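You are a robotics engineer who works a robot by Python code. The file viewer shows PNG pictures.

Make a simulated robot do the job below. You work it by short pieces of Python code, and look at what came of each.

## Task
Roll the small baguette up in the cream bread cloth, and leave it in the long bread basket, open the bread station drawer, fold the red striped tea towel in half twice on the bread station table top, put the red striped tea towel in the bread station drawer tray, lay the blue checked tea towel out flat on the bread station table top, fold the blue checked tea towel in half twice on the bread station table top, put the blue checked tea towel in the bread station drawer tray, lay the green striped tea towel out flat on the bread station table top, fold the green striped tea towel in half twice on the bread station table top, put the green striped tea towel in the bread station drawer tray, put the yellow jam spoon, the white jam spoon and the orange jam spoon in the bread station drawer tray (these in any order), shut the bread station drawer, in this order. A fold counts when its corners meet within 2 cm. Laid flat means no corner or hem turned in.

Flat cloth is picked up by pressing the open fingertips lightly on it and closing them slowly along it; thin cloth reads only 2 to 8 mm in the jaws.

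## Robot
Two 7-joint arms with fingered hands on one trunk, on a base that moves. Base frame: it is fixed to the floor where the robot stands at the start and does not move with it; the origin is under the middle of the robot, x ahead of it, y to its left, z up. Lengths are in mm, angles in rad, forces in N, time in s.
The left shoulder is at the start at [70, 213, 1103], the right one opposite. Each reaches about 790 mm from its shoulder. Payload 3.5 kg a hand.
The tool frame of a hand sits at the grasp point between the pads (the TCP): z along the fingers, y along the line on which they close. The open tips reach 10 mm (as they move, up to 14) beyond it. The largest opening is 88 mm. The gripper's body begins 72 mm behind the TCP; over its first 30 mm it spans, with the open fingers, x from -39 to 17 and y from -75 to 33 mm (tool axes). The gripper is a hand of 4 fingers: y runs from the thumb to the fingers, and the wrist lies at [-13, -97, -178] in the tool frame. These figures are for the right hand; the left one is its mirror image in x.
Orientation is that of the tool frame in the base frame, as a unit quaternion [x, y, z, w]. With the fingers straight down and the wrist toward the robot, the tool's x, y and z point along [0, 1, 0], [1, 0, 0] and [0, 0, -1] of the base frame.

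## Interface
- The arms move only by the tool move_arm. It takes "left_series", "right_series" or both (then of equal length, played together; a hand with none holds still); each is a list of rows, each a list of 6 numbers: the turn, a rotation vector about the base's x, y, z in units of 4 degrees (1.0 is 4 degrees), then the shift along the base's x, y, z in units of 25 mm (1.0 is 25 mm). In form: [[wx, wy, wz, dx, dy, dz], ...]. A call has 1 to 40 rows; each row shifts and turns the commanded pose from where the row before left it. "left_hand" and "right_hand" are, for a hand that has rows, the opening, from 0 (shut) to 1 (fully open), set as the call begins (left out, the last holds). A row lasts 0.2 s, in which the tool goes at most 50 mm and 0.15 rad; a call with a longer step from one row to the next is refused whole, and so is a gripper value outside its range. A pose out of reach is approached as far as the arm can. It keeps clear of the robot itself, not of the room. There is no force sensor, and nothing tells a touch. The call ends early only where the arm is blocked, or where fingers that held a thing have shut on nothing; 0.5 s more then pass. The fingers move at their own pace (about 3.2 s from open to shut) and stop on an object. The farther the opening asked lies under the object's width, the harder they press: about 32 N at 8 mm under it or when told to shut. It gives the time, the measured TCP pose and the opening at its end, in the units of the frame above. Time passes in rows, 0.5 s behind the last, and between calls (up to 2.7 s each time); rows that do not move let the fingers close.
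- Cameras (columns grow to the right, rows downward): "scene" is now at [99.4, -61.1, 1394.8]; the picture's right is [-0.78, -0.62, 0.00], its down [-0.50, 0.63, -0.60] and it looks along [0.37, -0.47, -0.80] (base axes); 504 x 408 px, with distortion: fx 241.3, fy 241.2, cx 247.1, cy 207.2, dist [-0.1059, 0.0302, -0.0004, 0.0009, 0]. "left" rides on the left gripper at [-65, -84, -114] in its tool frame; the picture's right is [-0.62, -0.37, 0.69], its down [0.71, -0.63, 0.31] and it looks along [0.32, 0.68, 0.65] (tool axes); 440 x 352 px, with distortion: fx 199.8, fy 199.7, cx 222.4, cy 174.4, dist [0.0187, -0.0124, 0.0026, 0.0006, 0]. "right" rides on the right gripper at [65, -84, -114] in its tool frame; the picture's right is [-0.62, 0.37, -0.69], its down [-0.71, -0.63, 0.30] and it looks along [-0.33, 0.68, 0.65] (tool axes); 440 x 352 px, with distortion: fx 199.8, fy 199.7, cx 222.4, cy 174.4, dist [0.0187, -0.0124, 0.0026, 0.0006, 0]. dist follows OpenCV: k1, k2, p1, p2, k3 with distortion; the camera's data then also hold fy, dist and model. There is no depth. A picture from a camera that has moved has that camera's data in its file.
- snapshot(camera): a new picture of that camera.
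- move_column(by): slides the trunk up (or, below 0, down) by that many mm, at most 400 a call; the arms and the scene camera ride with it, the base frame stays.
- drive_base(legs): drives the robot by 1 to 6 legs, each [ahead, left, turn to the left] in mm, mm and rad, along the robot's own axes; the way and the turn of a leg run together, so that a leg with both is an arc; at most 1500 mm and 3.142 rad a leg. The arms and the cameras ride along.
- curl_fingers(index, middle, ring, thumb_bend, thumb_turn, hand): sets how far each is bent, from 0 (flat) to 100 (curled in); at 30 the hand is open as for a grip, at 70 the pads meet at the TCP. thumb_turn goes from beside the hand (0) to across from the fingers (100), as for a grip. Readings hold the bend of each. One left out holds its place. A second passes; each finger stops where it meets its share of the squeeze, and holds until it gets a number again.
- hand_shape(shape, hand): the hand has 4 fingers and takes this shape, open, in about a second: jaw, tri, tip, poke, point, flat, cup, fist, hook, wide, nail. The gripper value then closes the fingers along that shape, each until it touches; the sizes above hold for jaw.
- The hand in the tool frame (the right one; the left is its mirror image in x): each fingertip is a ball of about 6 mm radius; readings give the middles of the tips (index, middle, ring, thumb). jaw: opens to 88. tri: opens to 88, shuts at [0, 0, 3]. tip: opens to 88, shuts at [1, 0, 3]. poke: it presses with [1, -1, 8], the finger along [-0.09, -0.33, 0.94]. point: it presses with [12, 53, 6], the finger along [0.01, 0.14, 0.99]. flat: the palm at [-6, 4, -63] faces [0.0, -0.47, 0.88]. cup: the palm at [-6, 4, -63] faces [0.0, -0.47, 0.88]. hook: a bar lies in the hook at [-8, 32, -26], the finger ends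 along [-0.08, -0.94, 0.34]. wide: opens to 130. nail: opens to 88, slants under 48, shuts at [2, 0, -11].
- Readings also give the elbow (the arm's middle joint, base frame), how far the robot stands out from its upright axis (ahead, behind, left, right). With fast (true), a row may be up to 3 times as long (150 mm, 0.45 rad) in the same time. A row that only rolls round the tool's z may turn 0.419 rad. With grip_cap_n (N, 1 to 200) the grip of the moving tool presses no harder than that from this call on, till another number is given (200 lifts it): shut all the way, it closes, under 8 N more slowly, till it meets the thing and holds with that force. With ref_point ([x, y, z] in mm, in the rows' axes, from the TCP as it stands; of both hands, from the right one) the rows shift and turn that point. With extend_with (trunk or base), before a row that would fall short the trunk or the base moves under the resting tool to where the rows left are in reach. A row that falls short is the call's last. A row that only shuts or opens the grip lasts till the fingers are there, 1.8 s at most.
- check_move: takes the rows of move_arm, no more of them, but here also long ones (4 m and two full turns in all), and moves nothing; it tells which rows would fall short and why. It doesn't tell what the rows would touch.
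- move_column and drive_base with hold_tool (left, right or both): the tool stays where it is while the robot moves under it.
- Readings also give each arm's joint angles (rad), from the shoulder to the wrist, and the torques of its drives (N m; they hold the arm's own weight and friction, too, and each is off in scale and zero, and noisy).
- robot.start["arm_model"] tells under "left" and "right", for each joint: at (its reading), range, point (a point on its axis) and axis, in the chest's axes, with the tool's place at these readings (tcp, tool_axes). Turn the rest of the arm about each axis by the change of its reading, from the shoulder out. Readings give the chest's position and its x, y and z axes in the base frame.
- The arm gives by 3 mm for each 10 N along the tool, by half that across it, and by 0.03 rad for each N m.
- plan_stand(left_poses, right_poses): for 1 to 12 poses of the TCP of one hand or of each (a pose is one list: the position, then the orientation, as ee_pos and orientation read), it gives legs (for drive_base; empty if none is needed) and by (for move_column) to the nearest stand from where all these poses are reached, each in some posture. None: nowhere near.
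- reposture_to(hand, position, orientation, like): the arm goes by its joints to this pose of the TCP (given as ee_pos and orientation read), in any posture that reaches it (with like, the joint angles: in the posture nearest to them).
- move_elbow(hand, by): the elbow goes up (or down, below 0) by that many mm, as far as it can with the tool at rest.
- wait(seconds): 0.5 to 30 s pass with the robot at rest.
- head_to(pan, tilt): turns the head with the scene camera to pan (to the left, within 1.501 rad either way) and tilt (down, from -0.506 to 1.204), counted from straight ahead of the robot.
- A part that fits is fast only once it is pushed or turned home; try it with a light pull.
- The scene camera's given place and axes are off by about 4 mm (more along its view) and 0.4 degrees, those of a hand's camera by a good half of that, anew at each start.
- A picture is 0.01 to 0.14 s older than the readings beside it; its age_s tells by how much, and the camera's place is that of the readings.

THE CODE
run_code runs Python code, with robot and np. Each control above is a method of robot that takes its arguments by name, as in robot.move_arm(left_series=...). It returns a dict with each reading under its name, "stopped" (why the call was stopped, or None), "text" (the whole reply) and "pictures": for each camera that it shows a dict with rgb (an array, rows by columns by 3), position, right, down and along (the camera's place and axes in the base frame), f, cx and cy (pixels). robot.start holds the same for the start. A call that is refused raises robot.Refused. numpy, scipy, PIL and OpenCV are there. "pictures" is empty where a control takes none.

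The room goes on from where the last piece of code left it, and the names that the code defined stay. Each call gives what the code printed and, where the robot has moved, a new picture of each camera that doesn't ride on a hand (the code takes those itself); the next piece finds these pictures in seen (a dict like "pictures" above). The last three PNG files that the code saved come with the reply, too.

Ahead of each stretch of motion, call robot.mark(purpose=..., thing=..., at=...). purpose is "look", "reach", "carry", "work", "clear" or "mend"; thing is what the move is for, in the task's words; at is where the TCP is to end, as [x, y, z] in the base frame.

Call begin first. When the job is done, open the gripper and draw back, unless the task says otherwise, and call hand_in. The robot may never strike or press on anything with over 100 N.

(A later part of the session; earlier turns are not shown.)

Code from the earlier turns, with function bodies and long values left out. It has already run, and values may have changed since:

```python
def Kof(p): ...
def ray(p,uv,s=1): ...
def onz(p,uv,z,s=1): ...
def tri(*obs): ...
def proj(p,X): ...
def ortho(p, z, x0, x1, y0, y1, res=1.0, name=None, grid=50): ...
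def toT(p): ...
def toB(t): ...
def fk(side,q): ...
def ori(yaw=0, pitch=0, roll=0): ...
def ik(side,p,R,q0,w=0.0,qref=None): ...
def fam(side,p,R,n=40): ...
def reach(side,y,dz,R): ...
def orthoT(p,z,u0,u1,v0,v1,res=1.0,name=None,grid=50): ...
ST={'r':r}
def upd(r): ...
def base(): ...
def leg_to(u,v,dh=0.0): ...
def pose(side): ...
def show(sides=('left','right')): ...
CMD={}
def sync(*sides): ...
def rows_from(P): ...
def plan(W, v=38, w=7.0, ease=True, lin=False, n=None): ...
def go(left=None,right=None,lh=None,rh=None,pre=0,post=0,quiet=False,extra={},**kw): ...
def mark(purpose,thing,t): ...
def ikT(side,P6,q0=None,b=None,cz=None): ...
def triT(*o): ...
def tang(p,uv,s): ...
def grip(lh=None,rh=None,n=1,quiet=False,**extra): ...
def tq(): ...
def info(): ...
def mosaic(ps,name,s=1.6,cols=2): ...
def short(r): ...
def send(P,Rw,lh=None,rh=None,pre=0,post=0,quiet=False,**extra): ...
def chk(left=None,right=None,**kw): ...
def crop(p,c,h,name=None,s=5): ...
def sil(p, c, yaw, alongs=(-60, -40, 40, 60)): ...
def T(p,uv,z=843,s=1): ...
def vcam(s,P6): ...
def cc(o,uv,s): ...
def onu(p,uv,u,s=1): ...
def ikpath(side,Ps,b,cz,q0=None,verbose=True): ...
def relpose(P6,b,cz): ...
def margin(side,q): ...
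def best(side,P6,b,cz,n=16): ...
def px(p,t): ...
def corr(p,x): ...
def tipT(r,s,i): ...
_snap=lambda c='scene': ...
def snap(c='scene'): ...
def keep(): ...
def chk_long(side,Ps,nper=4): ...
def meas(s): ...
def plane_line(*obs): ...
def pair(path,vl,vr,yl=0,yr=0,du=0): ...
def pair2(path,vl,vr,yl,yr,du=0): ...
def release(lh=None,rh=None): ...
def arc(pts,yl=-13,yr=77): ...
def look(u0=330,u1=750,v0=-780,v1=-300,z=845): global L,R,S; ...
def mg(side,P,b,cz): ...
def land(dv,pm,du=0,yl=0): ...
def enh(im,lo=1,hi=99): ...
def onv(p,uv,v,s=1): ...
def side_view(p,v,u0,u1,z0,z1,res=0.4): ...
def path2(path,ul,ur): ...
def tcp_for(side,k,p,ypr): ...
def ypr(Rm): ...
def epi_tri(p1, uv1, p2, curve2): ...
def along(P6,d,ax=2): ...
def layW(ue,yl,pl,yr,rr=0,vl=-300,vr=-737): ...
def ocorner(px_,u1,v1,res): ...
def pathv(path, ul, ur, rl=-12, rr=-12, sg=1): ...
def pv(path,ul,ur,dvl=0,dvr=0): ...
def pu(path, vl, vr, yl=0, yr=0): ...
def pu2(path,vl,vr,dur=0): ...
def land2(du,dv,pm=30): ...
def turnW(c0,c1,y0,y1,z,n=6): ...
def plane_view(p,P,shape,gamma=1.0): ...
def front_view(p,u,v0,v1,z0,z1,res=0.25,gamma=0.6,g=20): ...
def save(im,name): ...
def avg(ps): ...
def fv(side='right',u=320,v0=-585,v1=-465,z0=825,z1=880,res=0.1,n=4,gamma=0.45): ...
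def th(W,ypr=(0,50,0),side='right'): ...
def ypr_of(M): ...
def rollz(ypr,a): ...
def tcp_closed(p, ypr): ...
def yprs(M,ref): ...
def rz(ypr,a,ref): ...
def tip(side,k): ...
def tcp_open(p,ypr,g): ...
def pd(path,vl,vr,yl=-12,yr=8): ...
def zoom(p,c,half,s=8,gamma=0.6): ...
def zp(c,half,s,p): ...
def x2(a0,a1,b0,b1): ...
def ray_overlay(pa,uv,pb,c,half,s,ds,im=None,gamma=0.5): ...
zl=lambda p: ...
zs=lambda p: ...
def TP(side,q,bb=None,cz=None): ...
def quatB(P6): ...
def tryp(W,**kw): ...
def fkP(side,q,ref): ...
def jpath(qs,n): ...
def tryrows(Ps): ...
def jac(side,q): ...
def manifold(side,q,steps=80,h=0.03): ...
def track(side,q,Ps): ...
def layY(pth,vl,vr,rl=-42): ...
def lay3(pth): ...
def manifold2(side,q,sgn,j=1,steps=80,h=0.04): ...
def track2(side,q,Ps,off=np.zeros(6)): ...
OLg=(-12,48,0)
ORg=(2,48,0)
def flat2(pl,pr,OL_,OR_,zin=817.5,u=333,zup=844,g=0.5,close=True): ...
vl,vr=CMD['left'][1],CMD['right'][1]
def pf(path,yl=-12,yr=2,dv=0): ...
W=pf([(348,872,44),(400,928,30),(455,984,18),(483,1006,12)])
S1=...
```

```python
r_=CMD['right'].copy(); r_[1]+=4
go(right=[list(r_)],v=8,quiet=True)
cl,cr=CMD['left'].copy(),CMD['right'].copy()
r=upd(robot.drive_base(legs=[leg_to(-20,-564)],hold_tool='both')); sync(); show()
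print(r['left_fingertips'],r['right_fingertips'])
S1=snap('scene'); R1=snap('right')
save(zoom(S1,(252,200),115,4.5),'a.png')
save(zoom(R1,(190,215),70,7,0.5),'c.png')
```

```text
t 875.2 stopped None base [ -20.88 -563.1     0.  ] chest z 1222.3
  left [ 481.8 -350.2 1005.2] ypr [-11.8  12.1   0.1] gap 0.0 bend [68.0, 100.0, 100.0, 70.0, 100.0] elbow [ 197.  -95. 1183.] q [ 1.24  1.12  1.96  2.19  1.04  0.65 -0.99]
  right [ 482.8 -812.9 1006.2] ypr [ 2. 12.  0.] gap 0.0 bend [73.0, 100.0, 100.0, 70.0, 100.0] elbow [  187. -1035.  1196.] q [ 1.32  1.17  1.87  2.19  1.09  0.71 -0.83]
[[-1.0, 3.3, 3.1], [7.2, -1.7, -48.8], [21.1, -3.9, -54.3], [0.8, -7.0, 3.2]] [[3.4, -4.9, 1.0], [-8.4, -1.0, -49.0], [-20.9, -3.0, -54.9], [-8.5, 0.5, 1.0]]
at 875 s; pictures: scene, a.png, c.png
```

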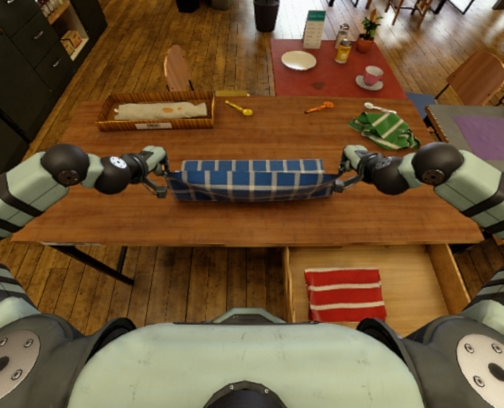

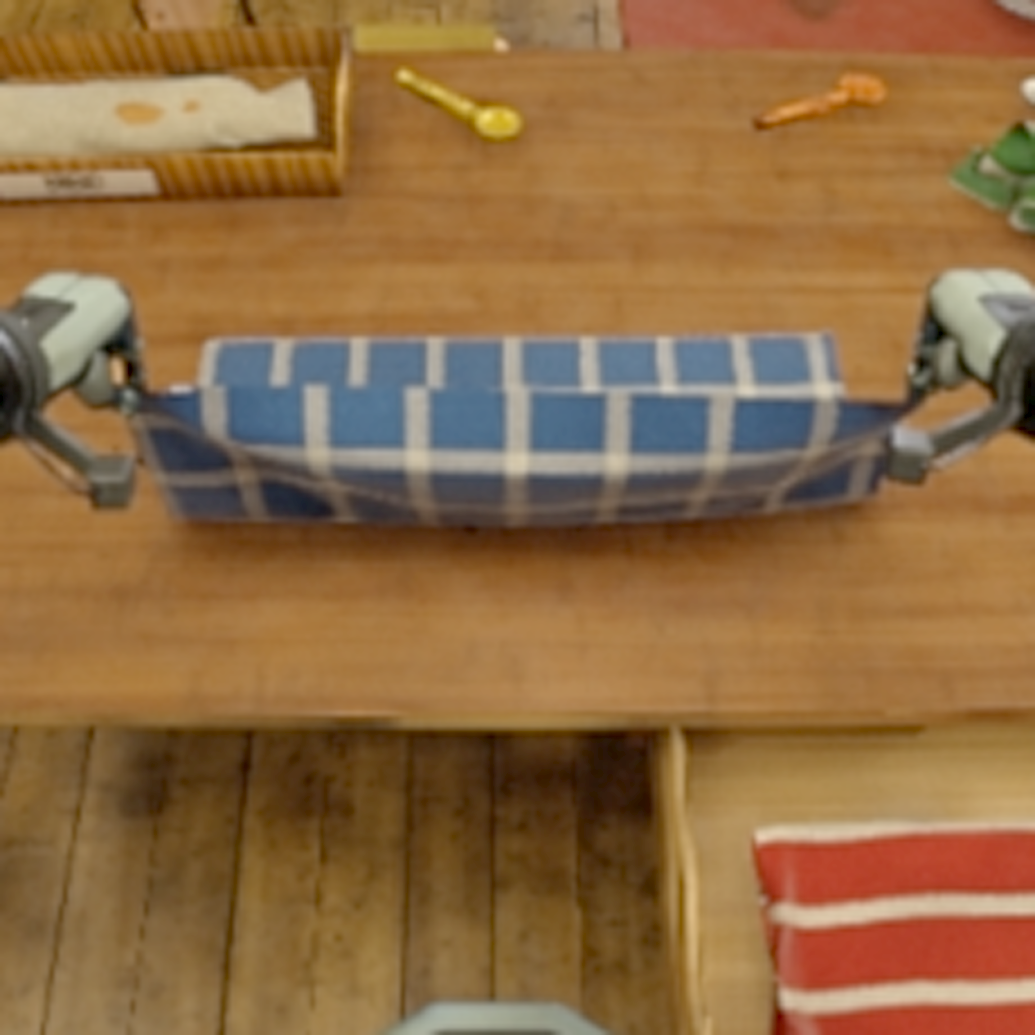

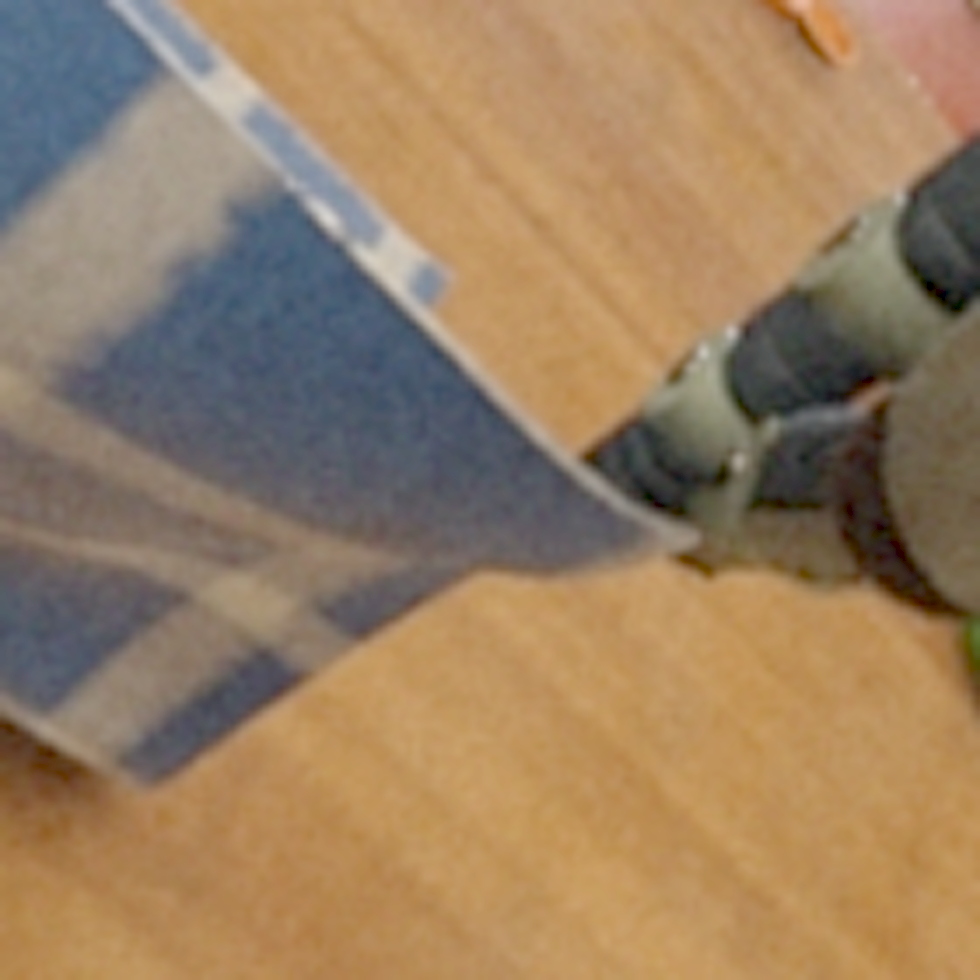

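```python
zs=lambda p: zp((252,200),115,4.5,p)
for p in ((207,340),(832,333),(175,518),(875,495),(520,527)): print(T(S1,zs(p),846))
vl,vr=-350.5,-813.5
W=pf([(510,988,10),(570,935,6),(618,888,3)])
if chk(**W,v=24,w=7):
    go(**W,v=24,w=7,post=2)
    S1=avg([snap('scene') for _ in range(3)]); R1=avg([snap('right') for _ in range(3)]); L1=avg([snap('left') for _ in range(3)])
    orthoT(S1,845,430,730,-900,-250,0.6,'a.png',50)
    save(zoom(L1,(270,190),100,5,0.5),'b.png')
    save(zoom(R1,(175,190),100,5,0.5),'c.png')
```

```text
[ 654.2 -338.3  846. ]
[ 658.8 -832.2  846. ]
[ 490.5 -336.7  846. ]
[ 507.1 -839.   846. ]
[ 481.5 -582.1  846. ]
9 rows: every row is in reach
t 877.7 stopped None base [ -20.98 -563.12    0.  ] chest z 1222.2
  left [ 618.5 -350.9  888.2] ypr [-12.2   3.   -0.1] gap 0.0 bend [68.0, 100.0, 100.0, 70.0, 100.0] elbow [ 280. -183. 1140.] q [ 1.2   0.69  1.81  1.29  0.75  0.42 -1.49]
  right [ 617.6 -813.   887.8] ypr [2.4 2.8 0.1] gap 0.0 bend [73.0, 100.0, 100.0, 70.0, 100.0] elbow [ 273. -954. 1151.] q [ 1.24  0.75  1.73  1.3   0.75  0.47 -1.33]
   err left [ 0.5 -0.4  0.2 -0.2 -0.  -0.1]
   err right [-0.4  0.5 -0.2  0.4 -0.2  0.1]
at 878 s; pictures: scene, a.png, b.png, c.png
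```

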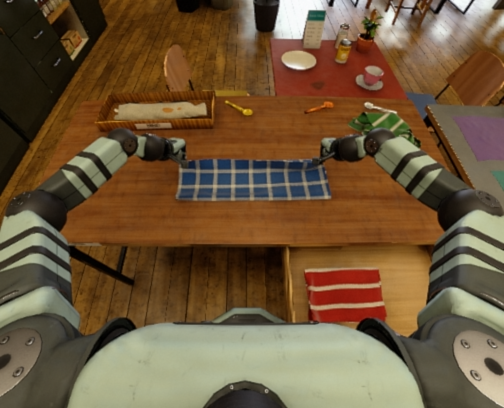

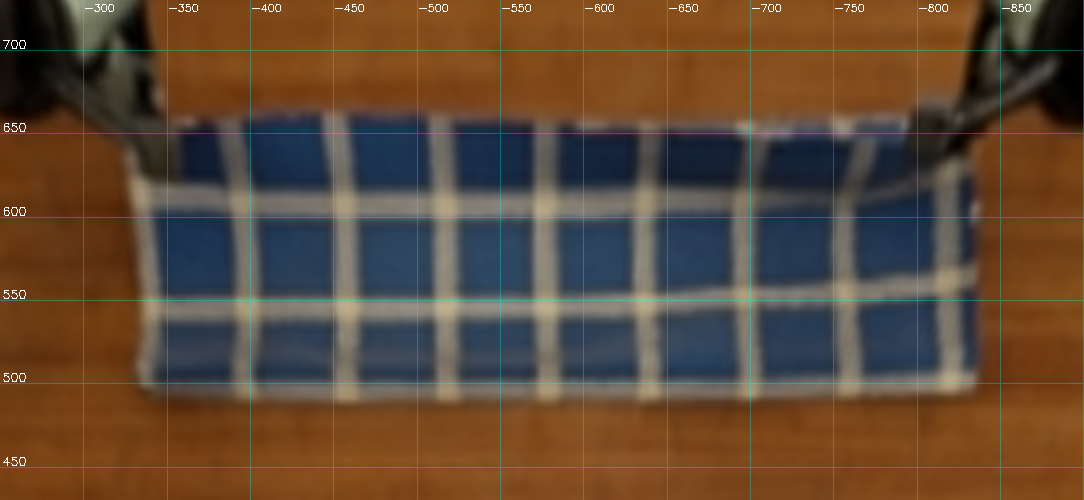

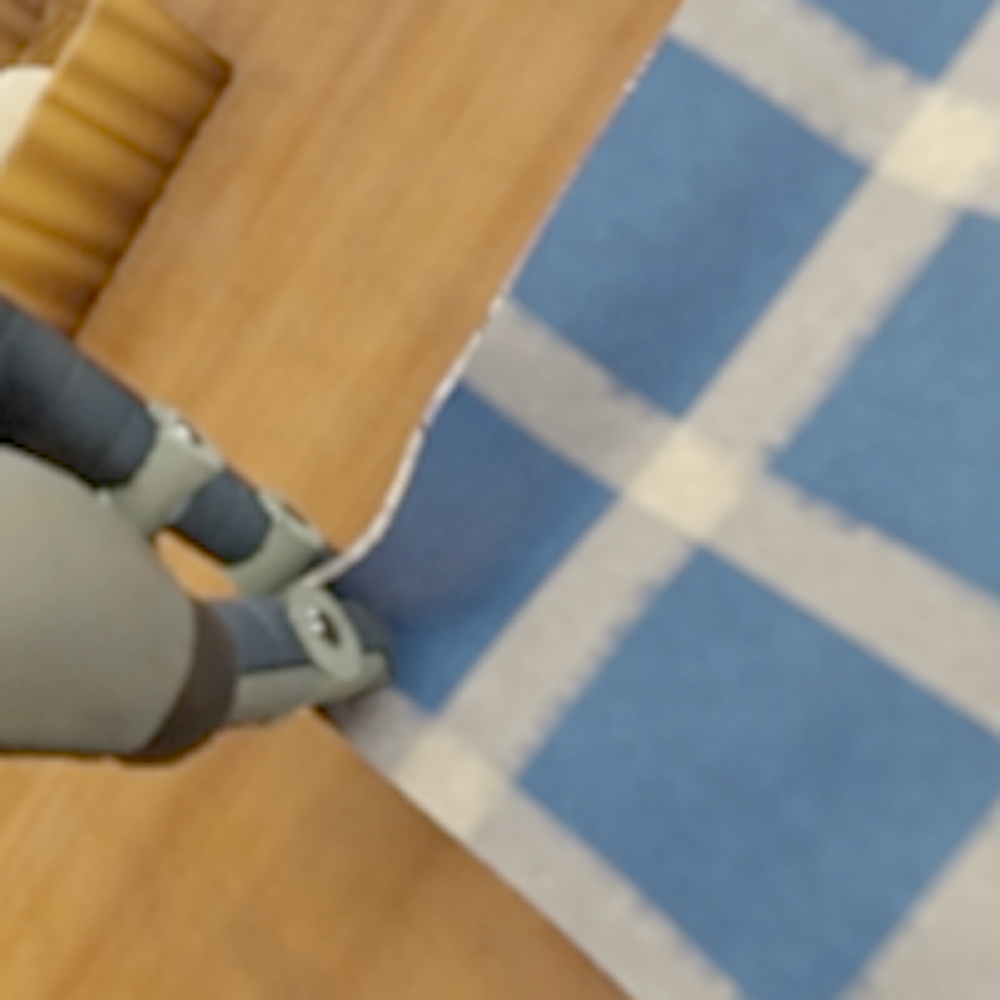

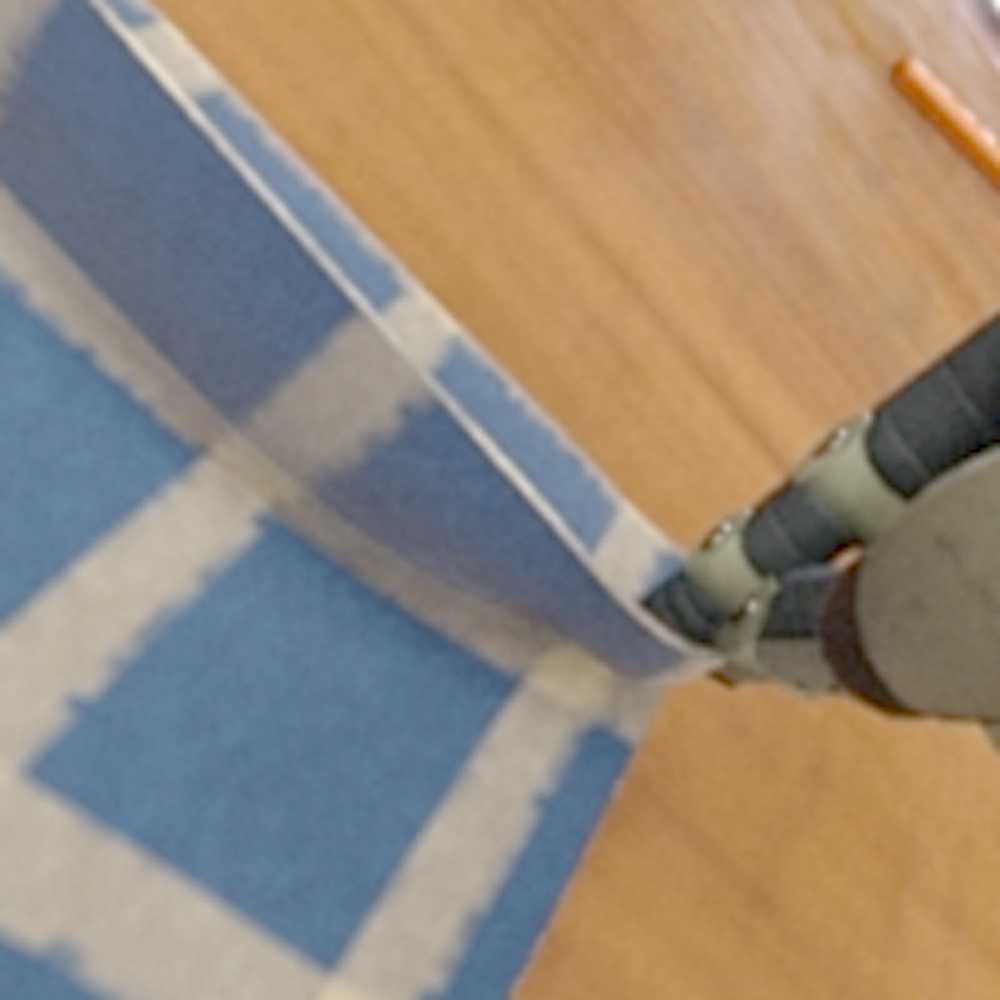

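```python
W=dict(left=[[632,-351,870,-12,3,0],[641,-351,858,-12,3,0]],right=[[635,-814,870,2,3,0],[647,-815,857,2,3,0]])
go(**W,v=12,w=7,post=2)
S1=avg([snap('scene') for _ in range(3)]); R1=avg([snap('right') for _ in range(3)]); L1=avg([snap('left') for _ in range(3)])
orthoT(S1,847,430,730,-900,-250,0.6,'a.png',50)
orthoT(L1,847,560,700,-470,-310,0.18,'b.png',10)
orthoT(R1,847,560,700,-860,-700,0.18,'c.png',10)
```

```text
t 879.4 stopped None base [ -20.98 -563.12    0.  ] chest z 1222.3
  left [ 641.3 -351.6  858.3] ypr [-12.1   3.   -0.1] gap 0.0 bend [68.0, 100.0, 100.0, 70.0, 100.0] elbow [ 293. -209. 1131.] q [ 1.19  0.59  1.76  1.08  0.66  0.34 -1.57]
  right [ 646.9 -814.4  857. ] ypr [2.4 2.8 0.1] gap 0.0 bend [73.0, 100.0, 100.0, 70.0, 100.0] elbow [ 291. -923. 1139.] q [ 1.23  0.62  1.68  1.04  0.64  0.37 -1.43]
   err left [ 0.3 -0.6  0.3 -0.1 -0.  -0.1]
   err right [-0.1  0.6  0.   0.4 -0.2  0.1]
at 880 s; pictures: scene, a.png, b.png, c.png
```

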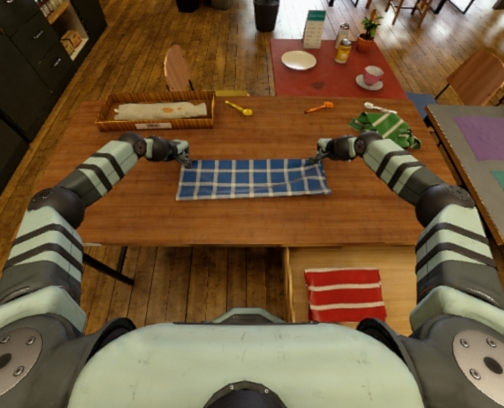

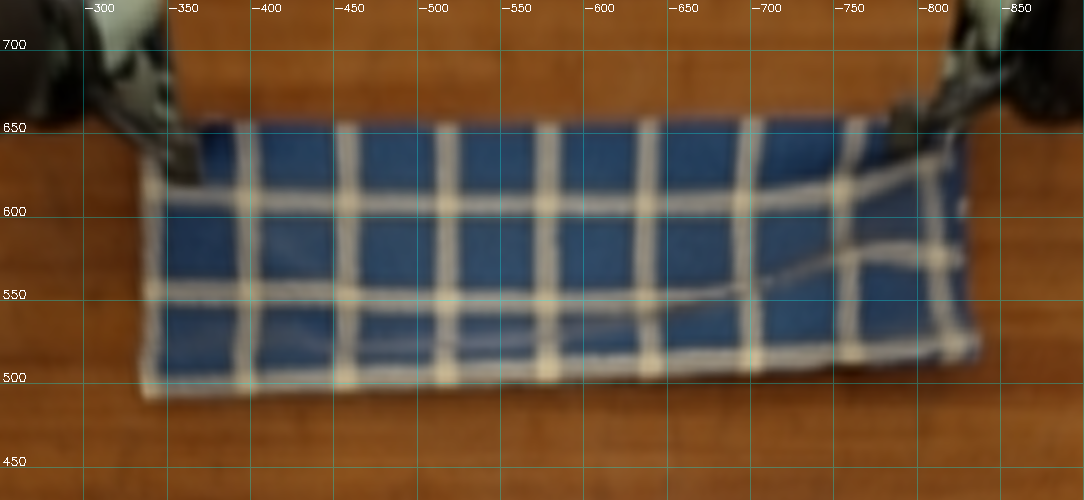

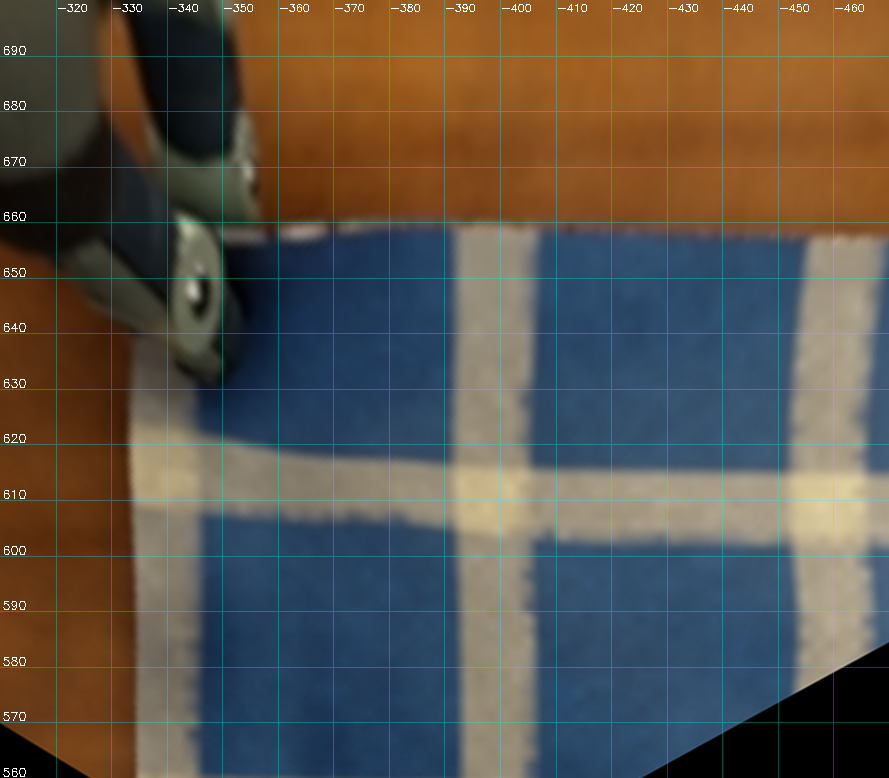

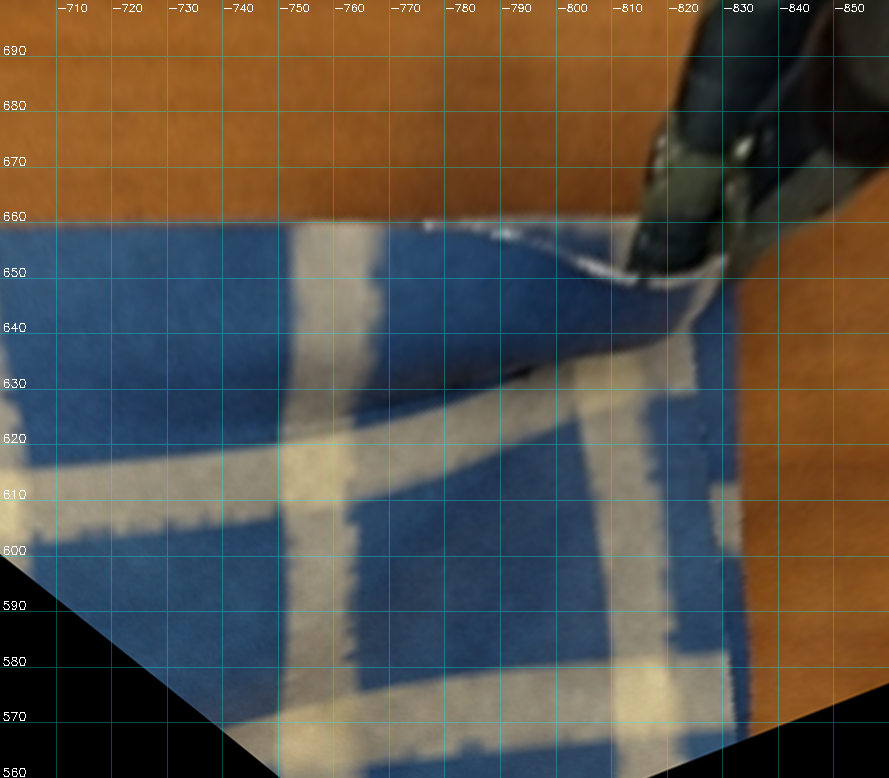

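```python
go(left=[[639,-352,857,-12,3,0]],right=[[631,-819.5,858,2,3,0]],v=6,post=2)
S1=avg([snap('scene') for _ in range(3)]); R1=avg([snap('right') for _ in range(3)])
orthoT(S1,847,430,730,-900,-250,0.6,'a.png',50)
orthoT(R1,847,540,700,-860,-700,0.18,'c.png',10)
```

```text
t 880.9 stopped None base [ -20.98 -563.12    0.  ] chest z 1222.7
  left [ 639.7 -352.1  857.6] ypr [-12.1   3.   -0.1] gap 0.0 bend [68.0, 100.0, 100.0, 70.0, 100.0] elbow [ 291. -208. 1127.] q [ 1.17  0.59  1.79  1.08  0.66  0.36 -1.6 ]
  right [ 630.9 -819.4  858.2] ypr [2.2 2.8 0.1] gap 0.0 bend [73.0, 100.0, 100.0, 70.0, 100.0] elbow [ 279. -940. 1137.] q [ 1.2   0.69  1.72  1.16  0.65  0.42 -1.42]
   err left [ 0.7 -0.1  0.6 -0.1 -0.  -0.1]
   err right [-0.1  0.1  0.2  0.2 -0.2  0.1]
at 882 s; pictures: scene, a.png, c.png
```

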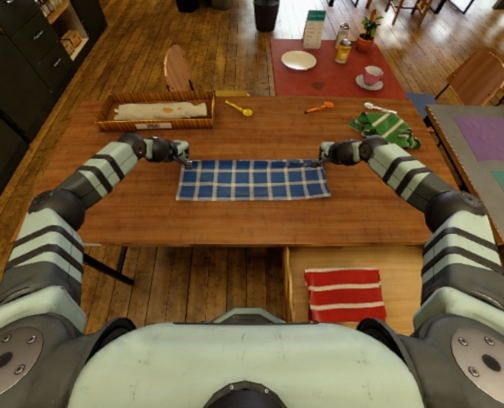

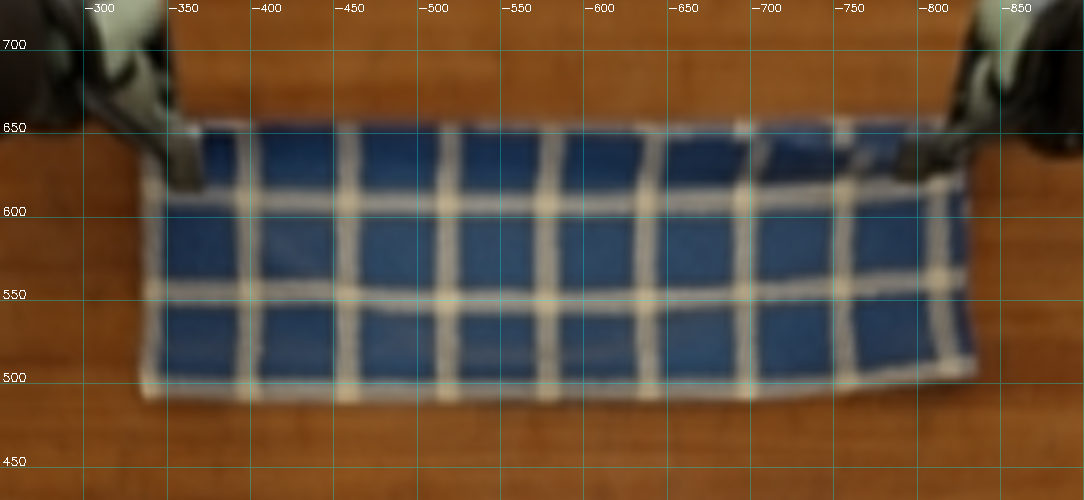

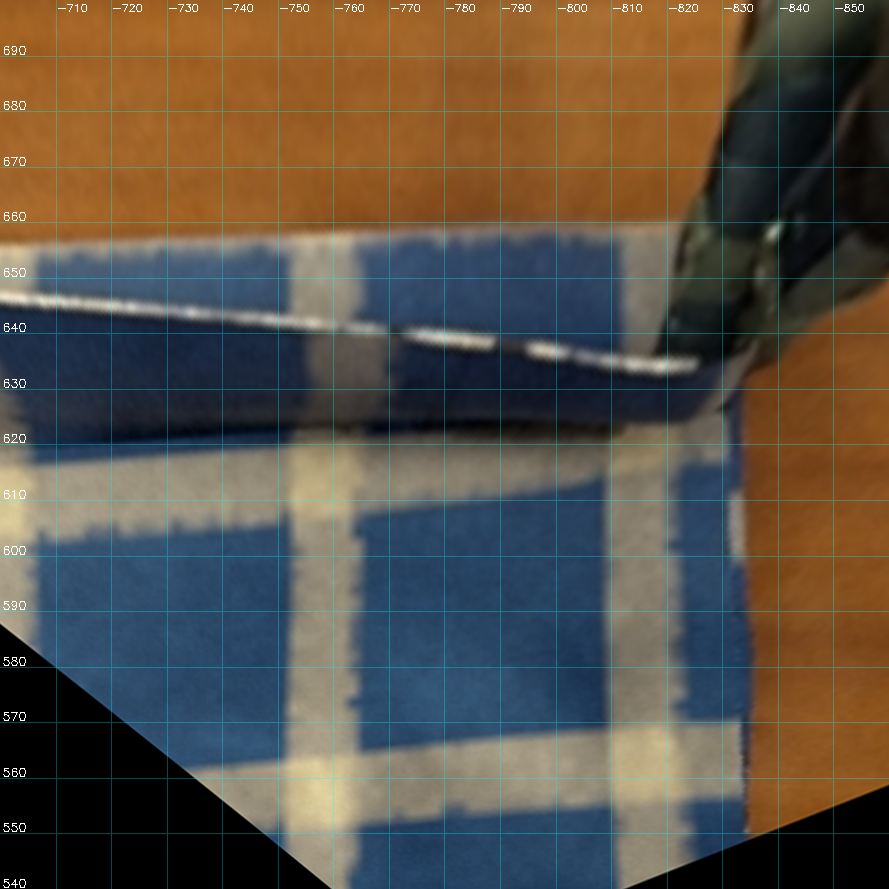

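```python
go(right=[[627,-819.5,858,2,3,0]],v=6,quiet=True)
mark('clear','blue checked tea towel',[645,-822,915])
go(left=[[655,-351,861,-12,3,0]],right=[[644,-821,862,2,3,0]],lh=0.45,rh=0.45,n=8,post=1,quiet=True)
print(ST['r']['left_finger_gap'],ST['r']['right_finger_gap'])
go(left=[[654,-350,885,-12,5,0],[640,-350,915,-12,8,0]],right=[[643,-822,885,2,5,0],[640,-822,915,2,8,0]],v=22,post=1)
S1=avg([snap('scene') for _ in range(3)]); R1=avg([snap('right') for _ in range(3)]); L1=avg([snap('left') for _ in range(3)])
orthoT(S1,846,430,730,-900,-250,0.6,'a.png',50)
orthoT(L1,846,560,700,-470,-310,0.18,'b.png',10)
orthoT(R1,846,560,700,-860,-700,0.18,'c.png',10)
```

```text
40.3 40.9
t 885.9 stopped None base [ -20.98 -563.12    0.  ] chest z 1223.0
  left [ 641.1 -350.3  915. ] ypr [-12.1   8.   -0.1] gap 40.3 bend [51.0, 93.0, 95.0, 51.0, 100.0] elbow [ 280. -181. 1145.] q [ 1.21  0.7   1.84  1.28  0.7   0.42 -1.54]
  right [ 640.  -821.9  915.1] ypr [ 1.9  8.  -0.1] gap 40.9 bend [52.0, 93.0, 95.0, 51.0, 100.0] elbow [ 271. -959. 1155.] q [ 1.25  0.76  1.77  1.3   0.69  0.49 -1.39]
   err left [ 1.1 -0.3  0.  -0.1 -0.  -0.1]
   err right [ 0.   0.1  0.1 -0.1 -0.  -0.1]
at 886 s; pictures: scene, a.png, b.png, c.png
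```

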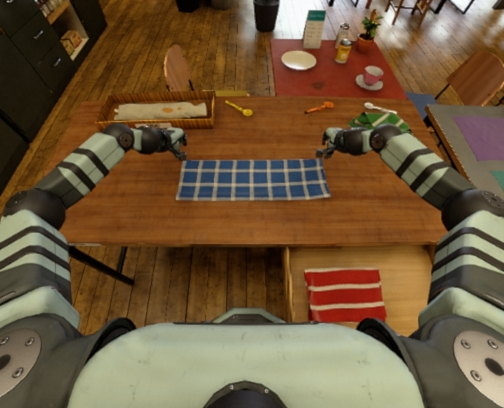

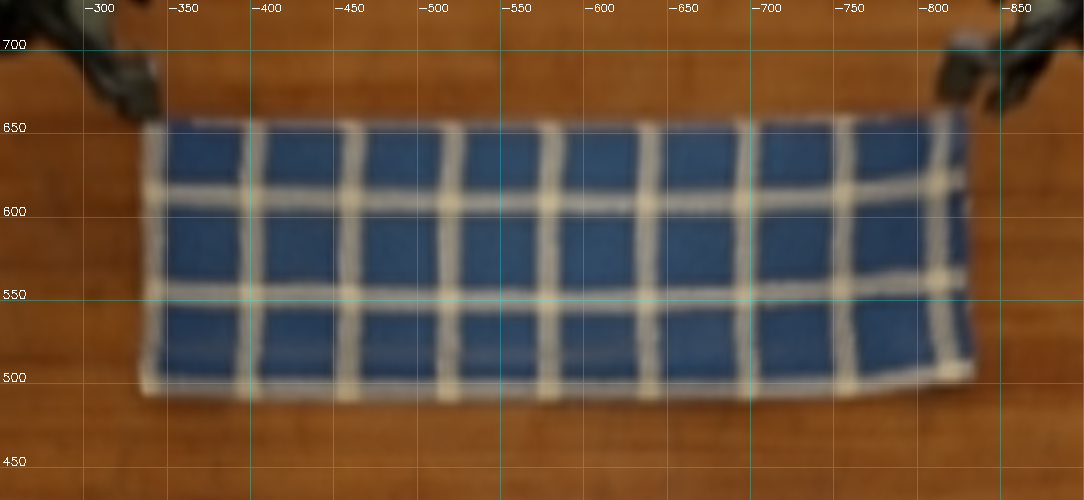

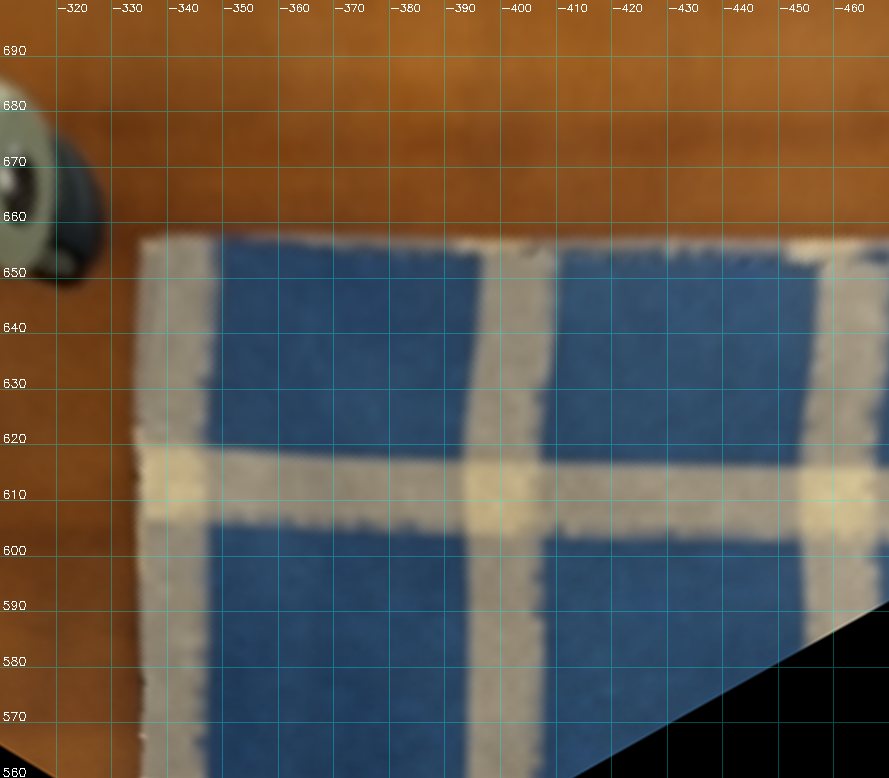

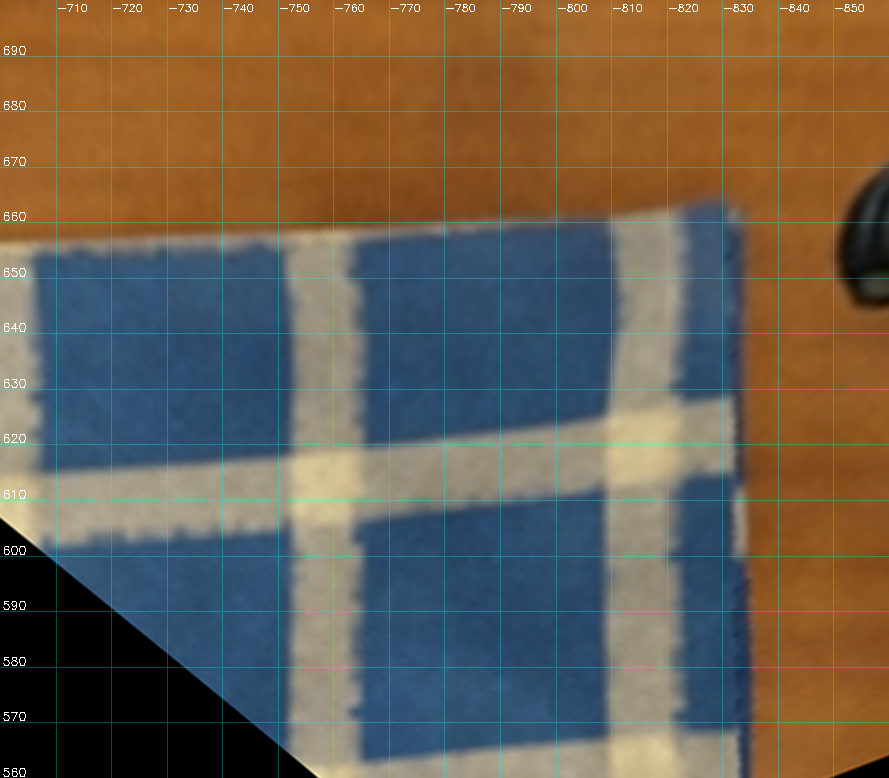

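```python
def turn2(c0,c1,a0,a1,hl,hr,yl,yr,pl,pr,zl_,zr_,g=0.45,n=6):
    # strip direction angle a (deg) points from the left thumb to the right thumb
    Wl=[];Wr=[]
    for k in range(n+1):
        t=k/n; c=np.array(c0)+(np.array(c1)-c0)*t; a=np.radians(a0+(a1-a0)*t); d=np.array([np.cos(a),np.sin(a)])
        f=lambda x: x[0]+(x[1]-x[0])*t
        Wl.append(tcp_open([*(c-hl*d),zl_],(f(yl),f(pl),0),g)); Wr.append(tcp_open([*(c+hr*d),zr_],(f(yr),f(pr),0),g))
    return Wl,Wr
b=[*base()[:2],0]
for hr in (150,170):
  Wl,Wr=turn2((574,-584),(570,-615),-90,0,170,hr,(-80,-15),(-30,30),(25,18),(25,35),848.5,846.5)
  print(hr,[mg('left',w,b,1223) for w in Wl],[mg('right',w,b,1223) for w in Wr])
```

```text
150 [0.7, 1.1, 0.91, 0.66, 0.54, 0.52, 0.63] [0.6, 0.85, 0.77, 0.79, 0.68, 0.4, -1]
170 [0.6, 1.02, 0.89, 0.65, 0.54, 0.52, 0.64] [0.68, 0.91, 0.88, 0.77, 0.53, -1, -1]
at 886 s; pictures: none, as the robot has not moved
```

```python
for b,cz_ in (([-21,-563,0],1150),([35,-545,0],1223),([35,-545,0],1180)):
  Wl,Wr=turn2((574,-584),(570,-620),-90,0,170,165,(-85,-20),(-35,25),(25,12),(22,35),848.5,846.5)
  print(b,cz_,[mg('left',w,b,cz_) for w in Wl],[mg('right',w,b,cz_) for w in Wr])
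```

```text
[-21, -563, 0] 1150 [0.87, 1.08, 0.77, 0.55, 0.41, 0.42, 0.5] [0.44, 0.69, 0.87, 0.87, 0.72, 0.64, 0.51]
[35, -545, 0] 1223 [0.94, 0.97, 0.7, 0.5, 0.4, 0.42, 0.57] [0.46, 0.77, 0.96, 0.96, 0.86, 0.79, 0.72]
[35, -545, 0] 1180 [0.99, 0.9, 0.62, 0.4, 0.3, 0.33, 0.46] [0.37, 0.68, 0.91, 1.02, 0.89, 0.85, 0.8]
at 886 s; pictures: none, as the robot has not moved
```

```python
mark('reach','blue checked tea towel',[590,-735,865])
r=upd(robot.drive_base(legs=[leg_to(35,-545)])); sync(); show()
Wl,Wr=turn2((574,-584),(597,-620),-90,0,185,145,(-85,-20),(-35,25),(25,14),(22,35),848.5,846.5)
up=lambda w,d: [w[0],w[1],w[2]+d,*w[3:]]
A_l=[up(Wl[0],45),up(Wl[0],14)]; A_r=[up(Wr[0],45),up(Wr[0],16)]
ok=chk(left=A_l+Wl,right=A_r+Wr,v=45,w=16)
if ok:
    go(left=A_l,right=A_r,v=40,w=16,quiet=True)
    go(left=[Wl[0]],right=[Wr[0]],v=10,post=1); print(tip('left',3),tip('right',3))
```

```text
t 887.5 stopped None base [  30.27 -544.42    0.  ] chest z 1223.0
  left [ 696.  -332.4  915.4] ypr [-12.1   7.8  -0.1] gap 40.3 bend [51.0, 93.0, 95.0, 51.0, 100.0] elbow [ 335. -163. 1145.] q [ 1.21  0.7   1.84  1.28  0.7   0.42 -1.53]
  right [ 695.4 -803.4  915.3] ypr [ 1.9  8.1 -0.1] gap 40.7 bend [52.0, 93.0, 95.0, 51.0, 100.0] elbow [ 326. -941. 1155.] q [ 1.25  0.77  1.77  1.31  0.69  0.49 -1.38]
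42 rows: every row is in reach
t 892.9 stopped None base [  30.17 -544.43    0.  ] chest z 1223.0
  left [ 575.4 -420.3  864.2] ypr [-84.9  25.2   0. ] gap 39.9 bend [51.0, 93.0, 95.0, 52.0, 100.0] elbow [ 338. -174. 1131.] q [ 1.2   0.65  1.51  1.06  0.55 -0.81 -2.41]
  right [ 591.6 -741.7  860.6] ypr [-34.8  21.8  -0.1] gap 40.1 bend [52.0, 93.0, 95.0, 52.0, 100.0] elbow [ 322. -881. 1065.] q [ 0.91  0.53  1.9   1.6   1.06  1.59 -0.48]
   err left [-0.5  0.9  2.5  0.1  0.2  0. ]
   err right [-1.2  0.5  2.1  0.2 -0.2 -0.1]
[ 573.45 -397.97  851.76] [ 573.27 -728.76  849.45]
at 893 s; pictures: scene
```

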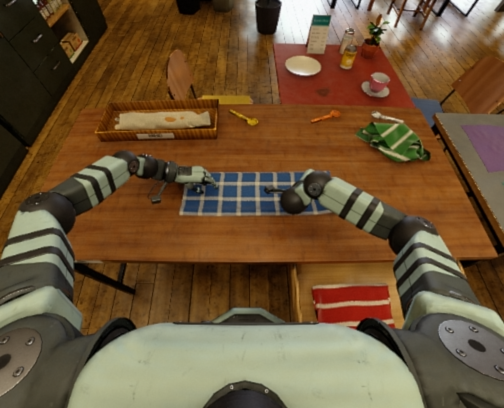

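```python
mark('work','blue checked tea towel',Wr[-1])
go(left=Wl[1:3],right=Wr[1:3],v=20,w=5,post=1); print(tip('left',3),tip('right',3))
S1=avg([snap('scene') for _ in range(2)]); orthoT(S1,846,300,880,-900,-300,0.6,'a.png',50)
```

```text
t 894.5 stopped None base [  30.17 -544.43    0.  ] chest z 1223.3
  left [ 499.2 -455.6  863. ] ypr [-63.5  21.5   0.1] gap 40.7 bend [51.0, 93.0, 95.0, 53.0, 100.0] elbow [ 260. -109. 1104.] q [ 0.89  0.94  1.75  1.81  0.34 -0.02 -2.14]
  right [ 675.3 -728.   863.6] ypr [-15.2  26.3   0.2] gap 40.5 bend [52.0, 93.0, 95.0, 51.0, 100.0] elbow [ 378. -861. 1183.] q [ 1.49  0.44  0.93  1.44  0.4   1.03 -0.56]
   err left [-0.4  0.9  2.8 -0.2  0.1  0.1]
   err right [-0.1 -0.8  3.4 -0.2 -0.1  0.2]
[ 487.87 -433.8   850.24] [ 652.72 -722.3   849.1 ]
at 895 s; pictures: scene, a.png
```

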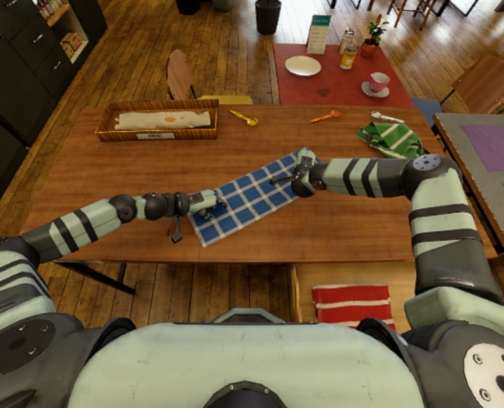

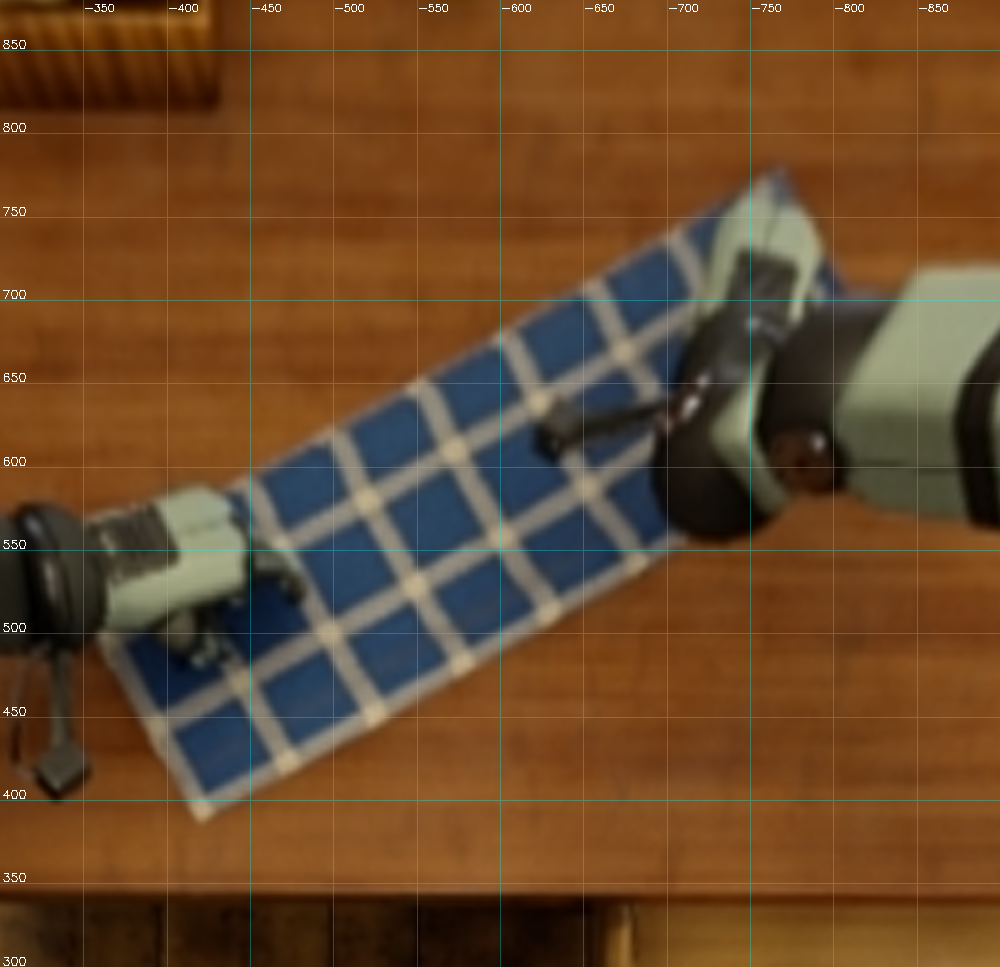

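```python
sh=lambda w,du,dv=0,dz=0: [w[0]+du,w[1]+dv,w[2]+dz,*w[3:]]
Wl2=Wl[3:-1]+[sh(Wl[-1],-4),sh(Wl[-1],-27)]; Wr2=[sh(w,0,0,0.7) for w in Wr[3:-1]+[sh(Wr[-1],-4),sh(Wr[-1],-27)]]
if chk(left=Wl2,right=Wr2,v=22,w=5):
    go(left=Wl2,right=Wr2,v=22,w=5,post=1); print(tip('left',3),tip('right',3))
    S1=avg([snap('scene') for _ in range(2)]); orthoT(S1,846,280,880,-900,-300,0.6,'a.png',50)
    L1=avg([snap('left') for _ in range(2)]); orthoT(L1,846,300,470,-740,-520,0.22,'b.png',10)
```

```text
11 rows: every row is in reach
t 897.4 stopped None base [  30.17 -544.43    0.  ] chest z 1222.0
  left [ 408.  -628.7  858.5] ypr [-20.1  13.9   0. ] gap 39.7 bend [51.0, 93.0, 95.0, 52.0, 100.0] elbow [ 344. -308. 1050.] q [ 1.    0.16  1.08  1.96 -0.94  1.47 -2.25]
  right [ 733.2 -612.1  866.2] ypr [25.3 35.  -0.3] gap 38.9 bend [52.0, 93.0, 95.0, 54.0, 100.0] elbow [ 392. -795. 1165.] q [ 1.46  0.17  0.46  0.99 -0.46  0.45 -0.89]
   err left [ 0.1 -0.4  1.3 -0.1 -0.1  0. ]
   err right [ 0.4 -0.4  2.2  0.3  0.  -0.3]
[ 385.77 -621.12  849.88] [ 715.97 -620.09  849.22]
at 897 s; pictures: scene, a.png, b.png
```

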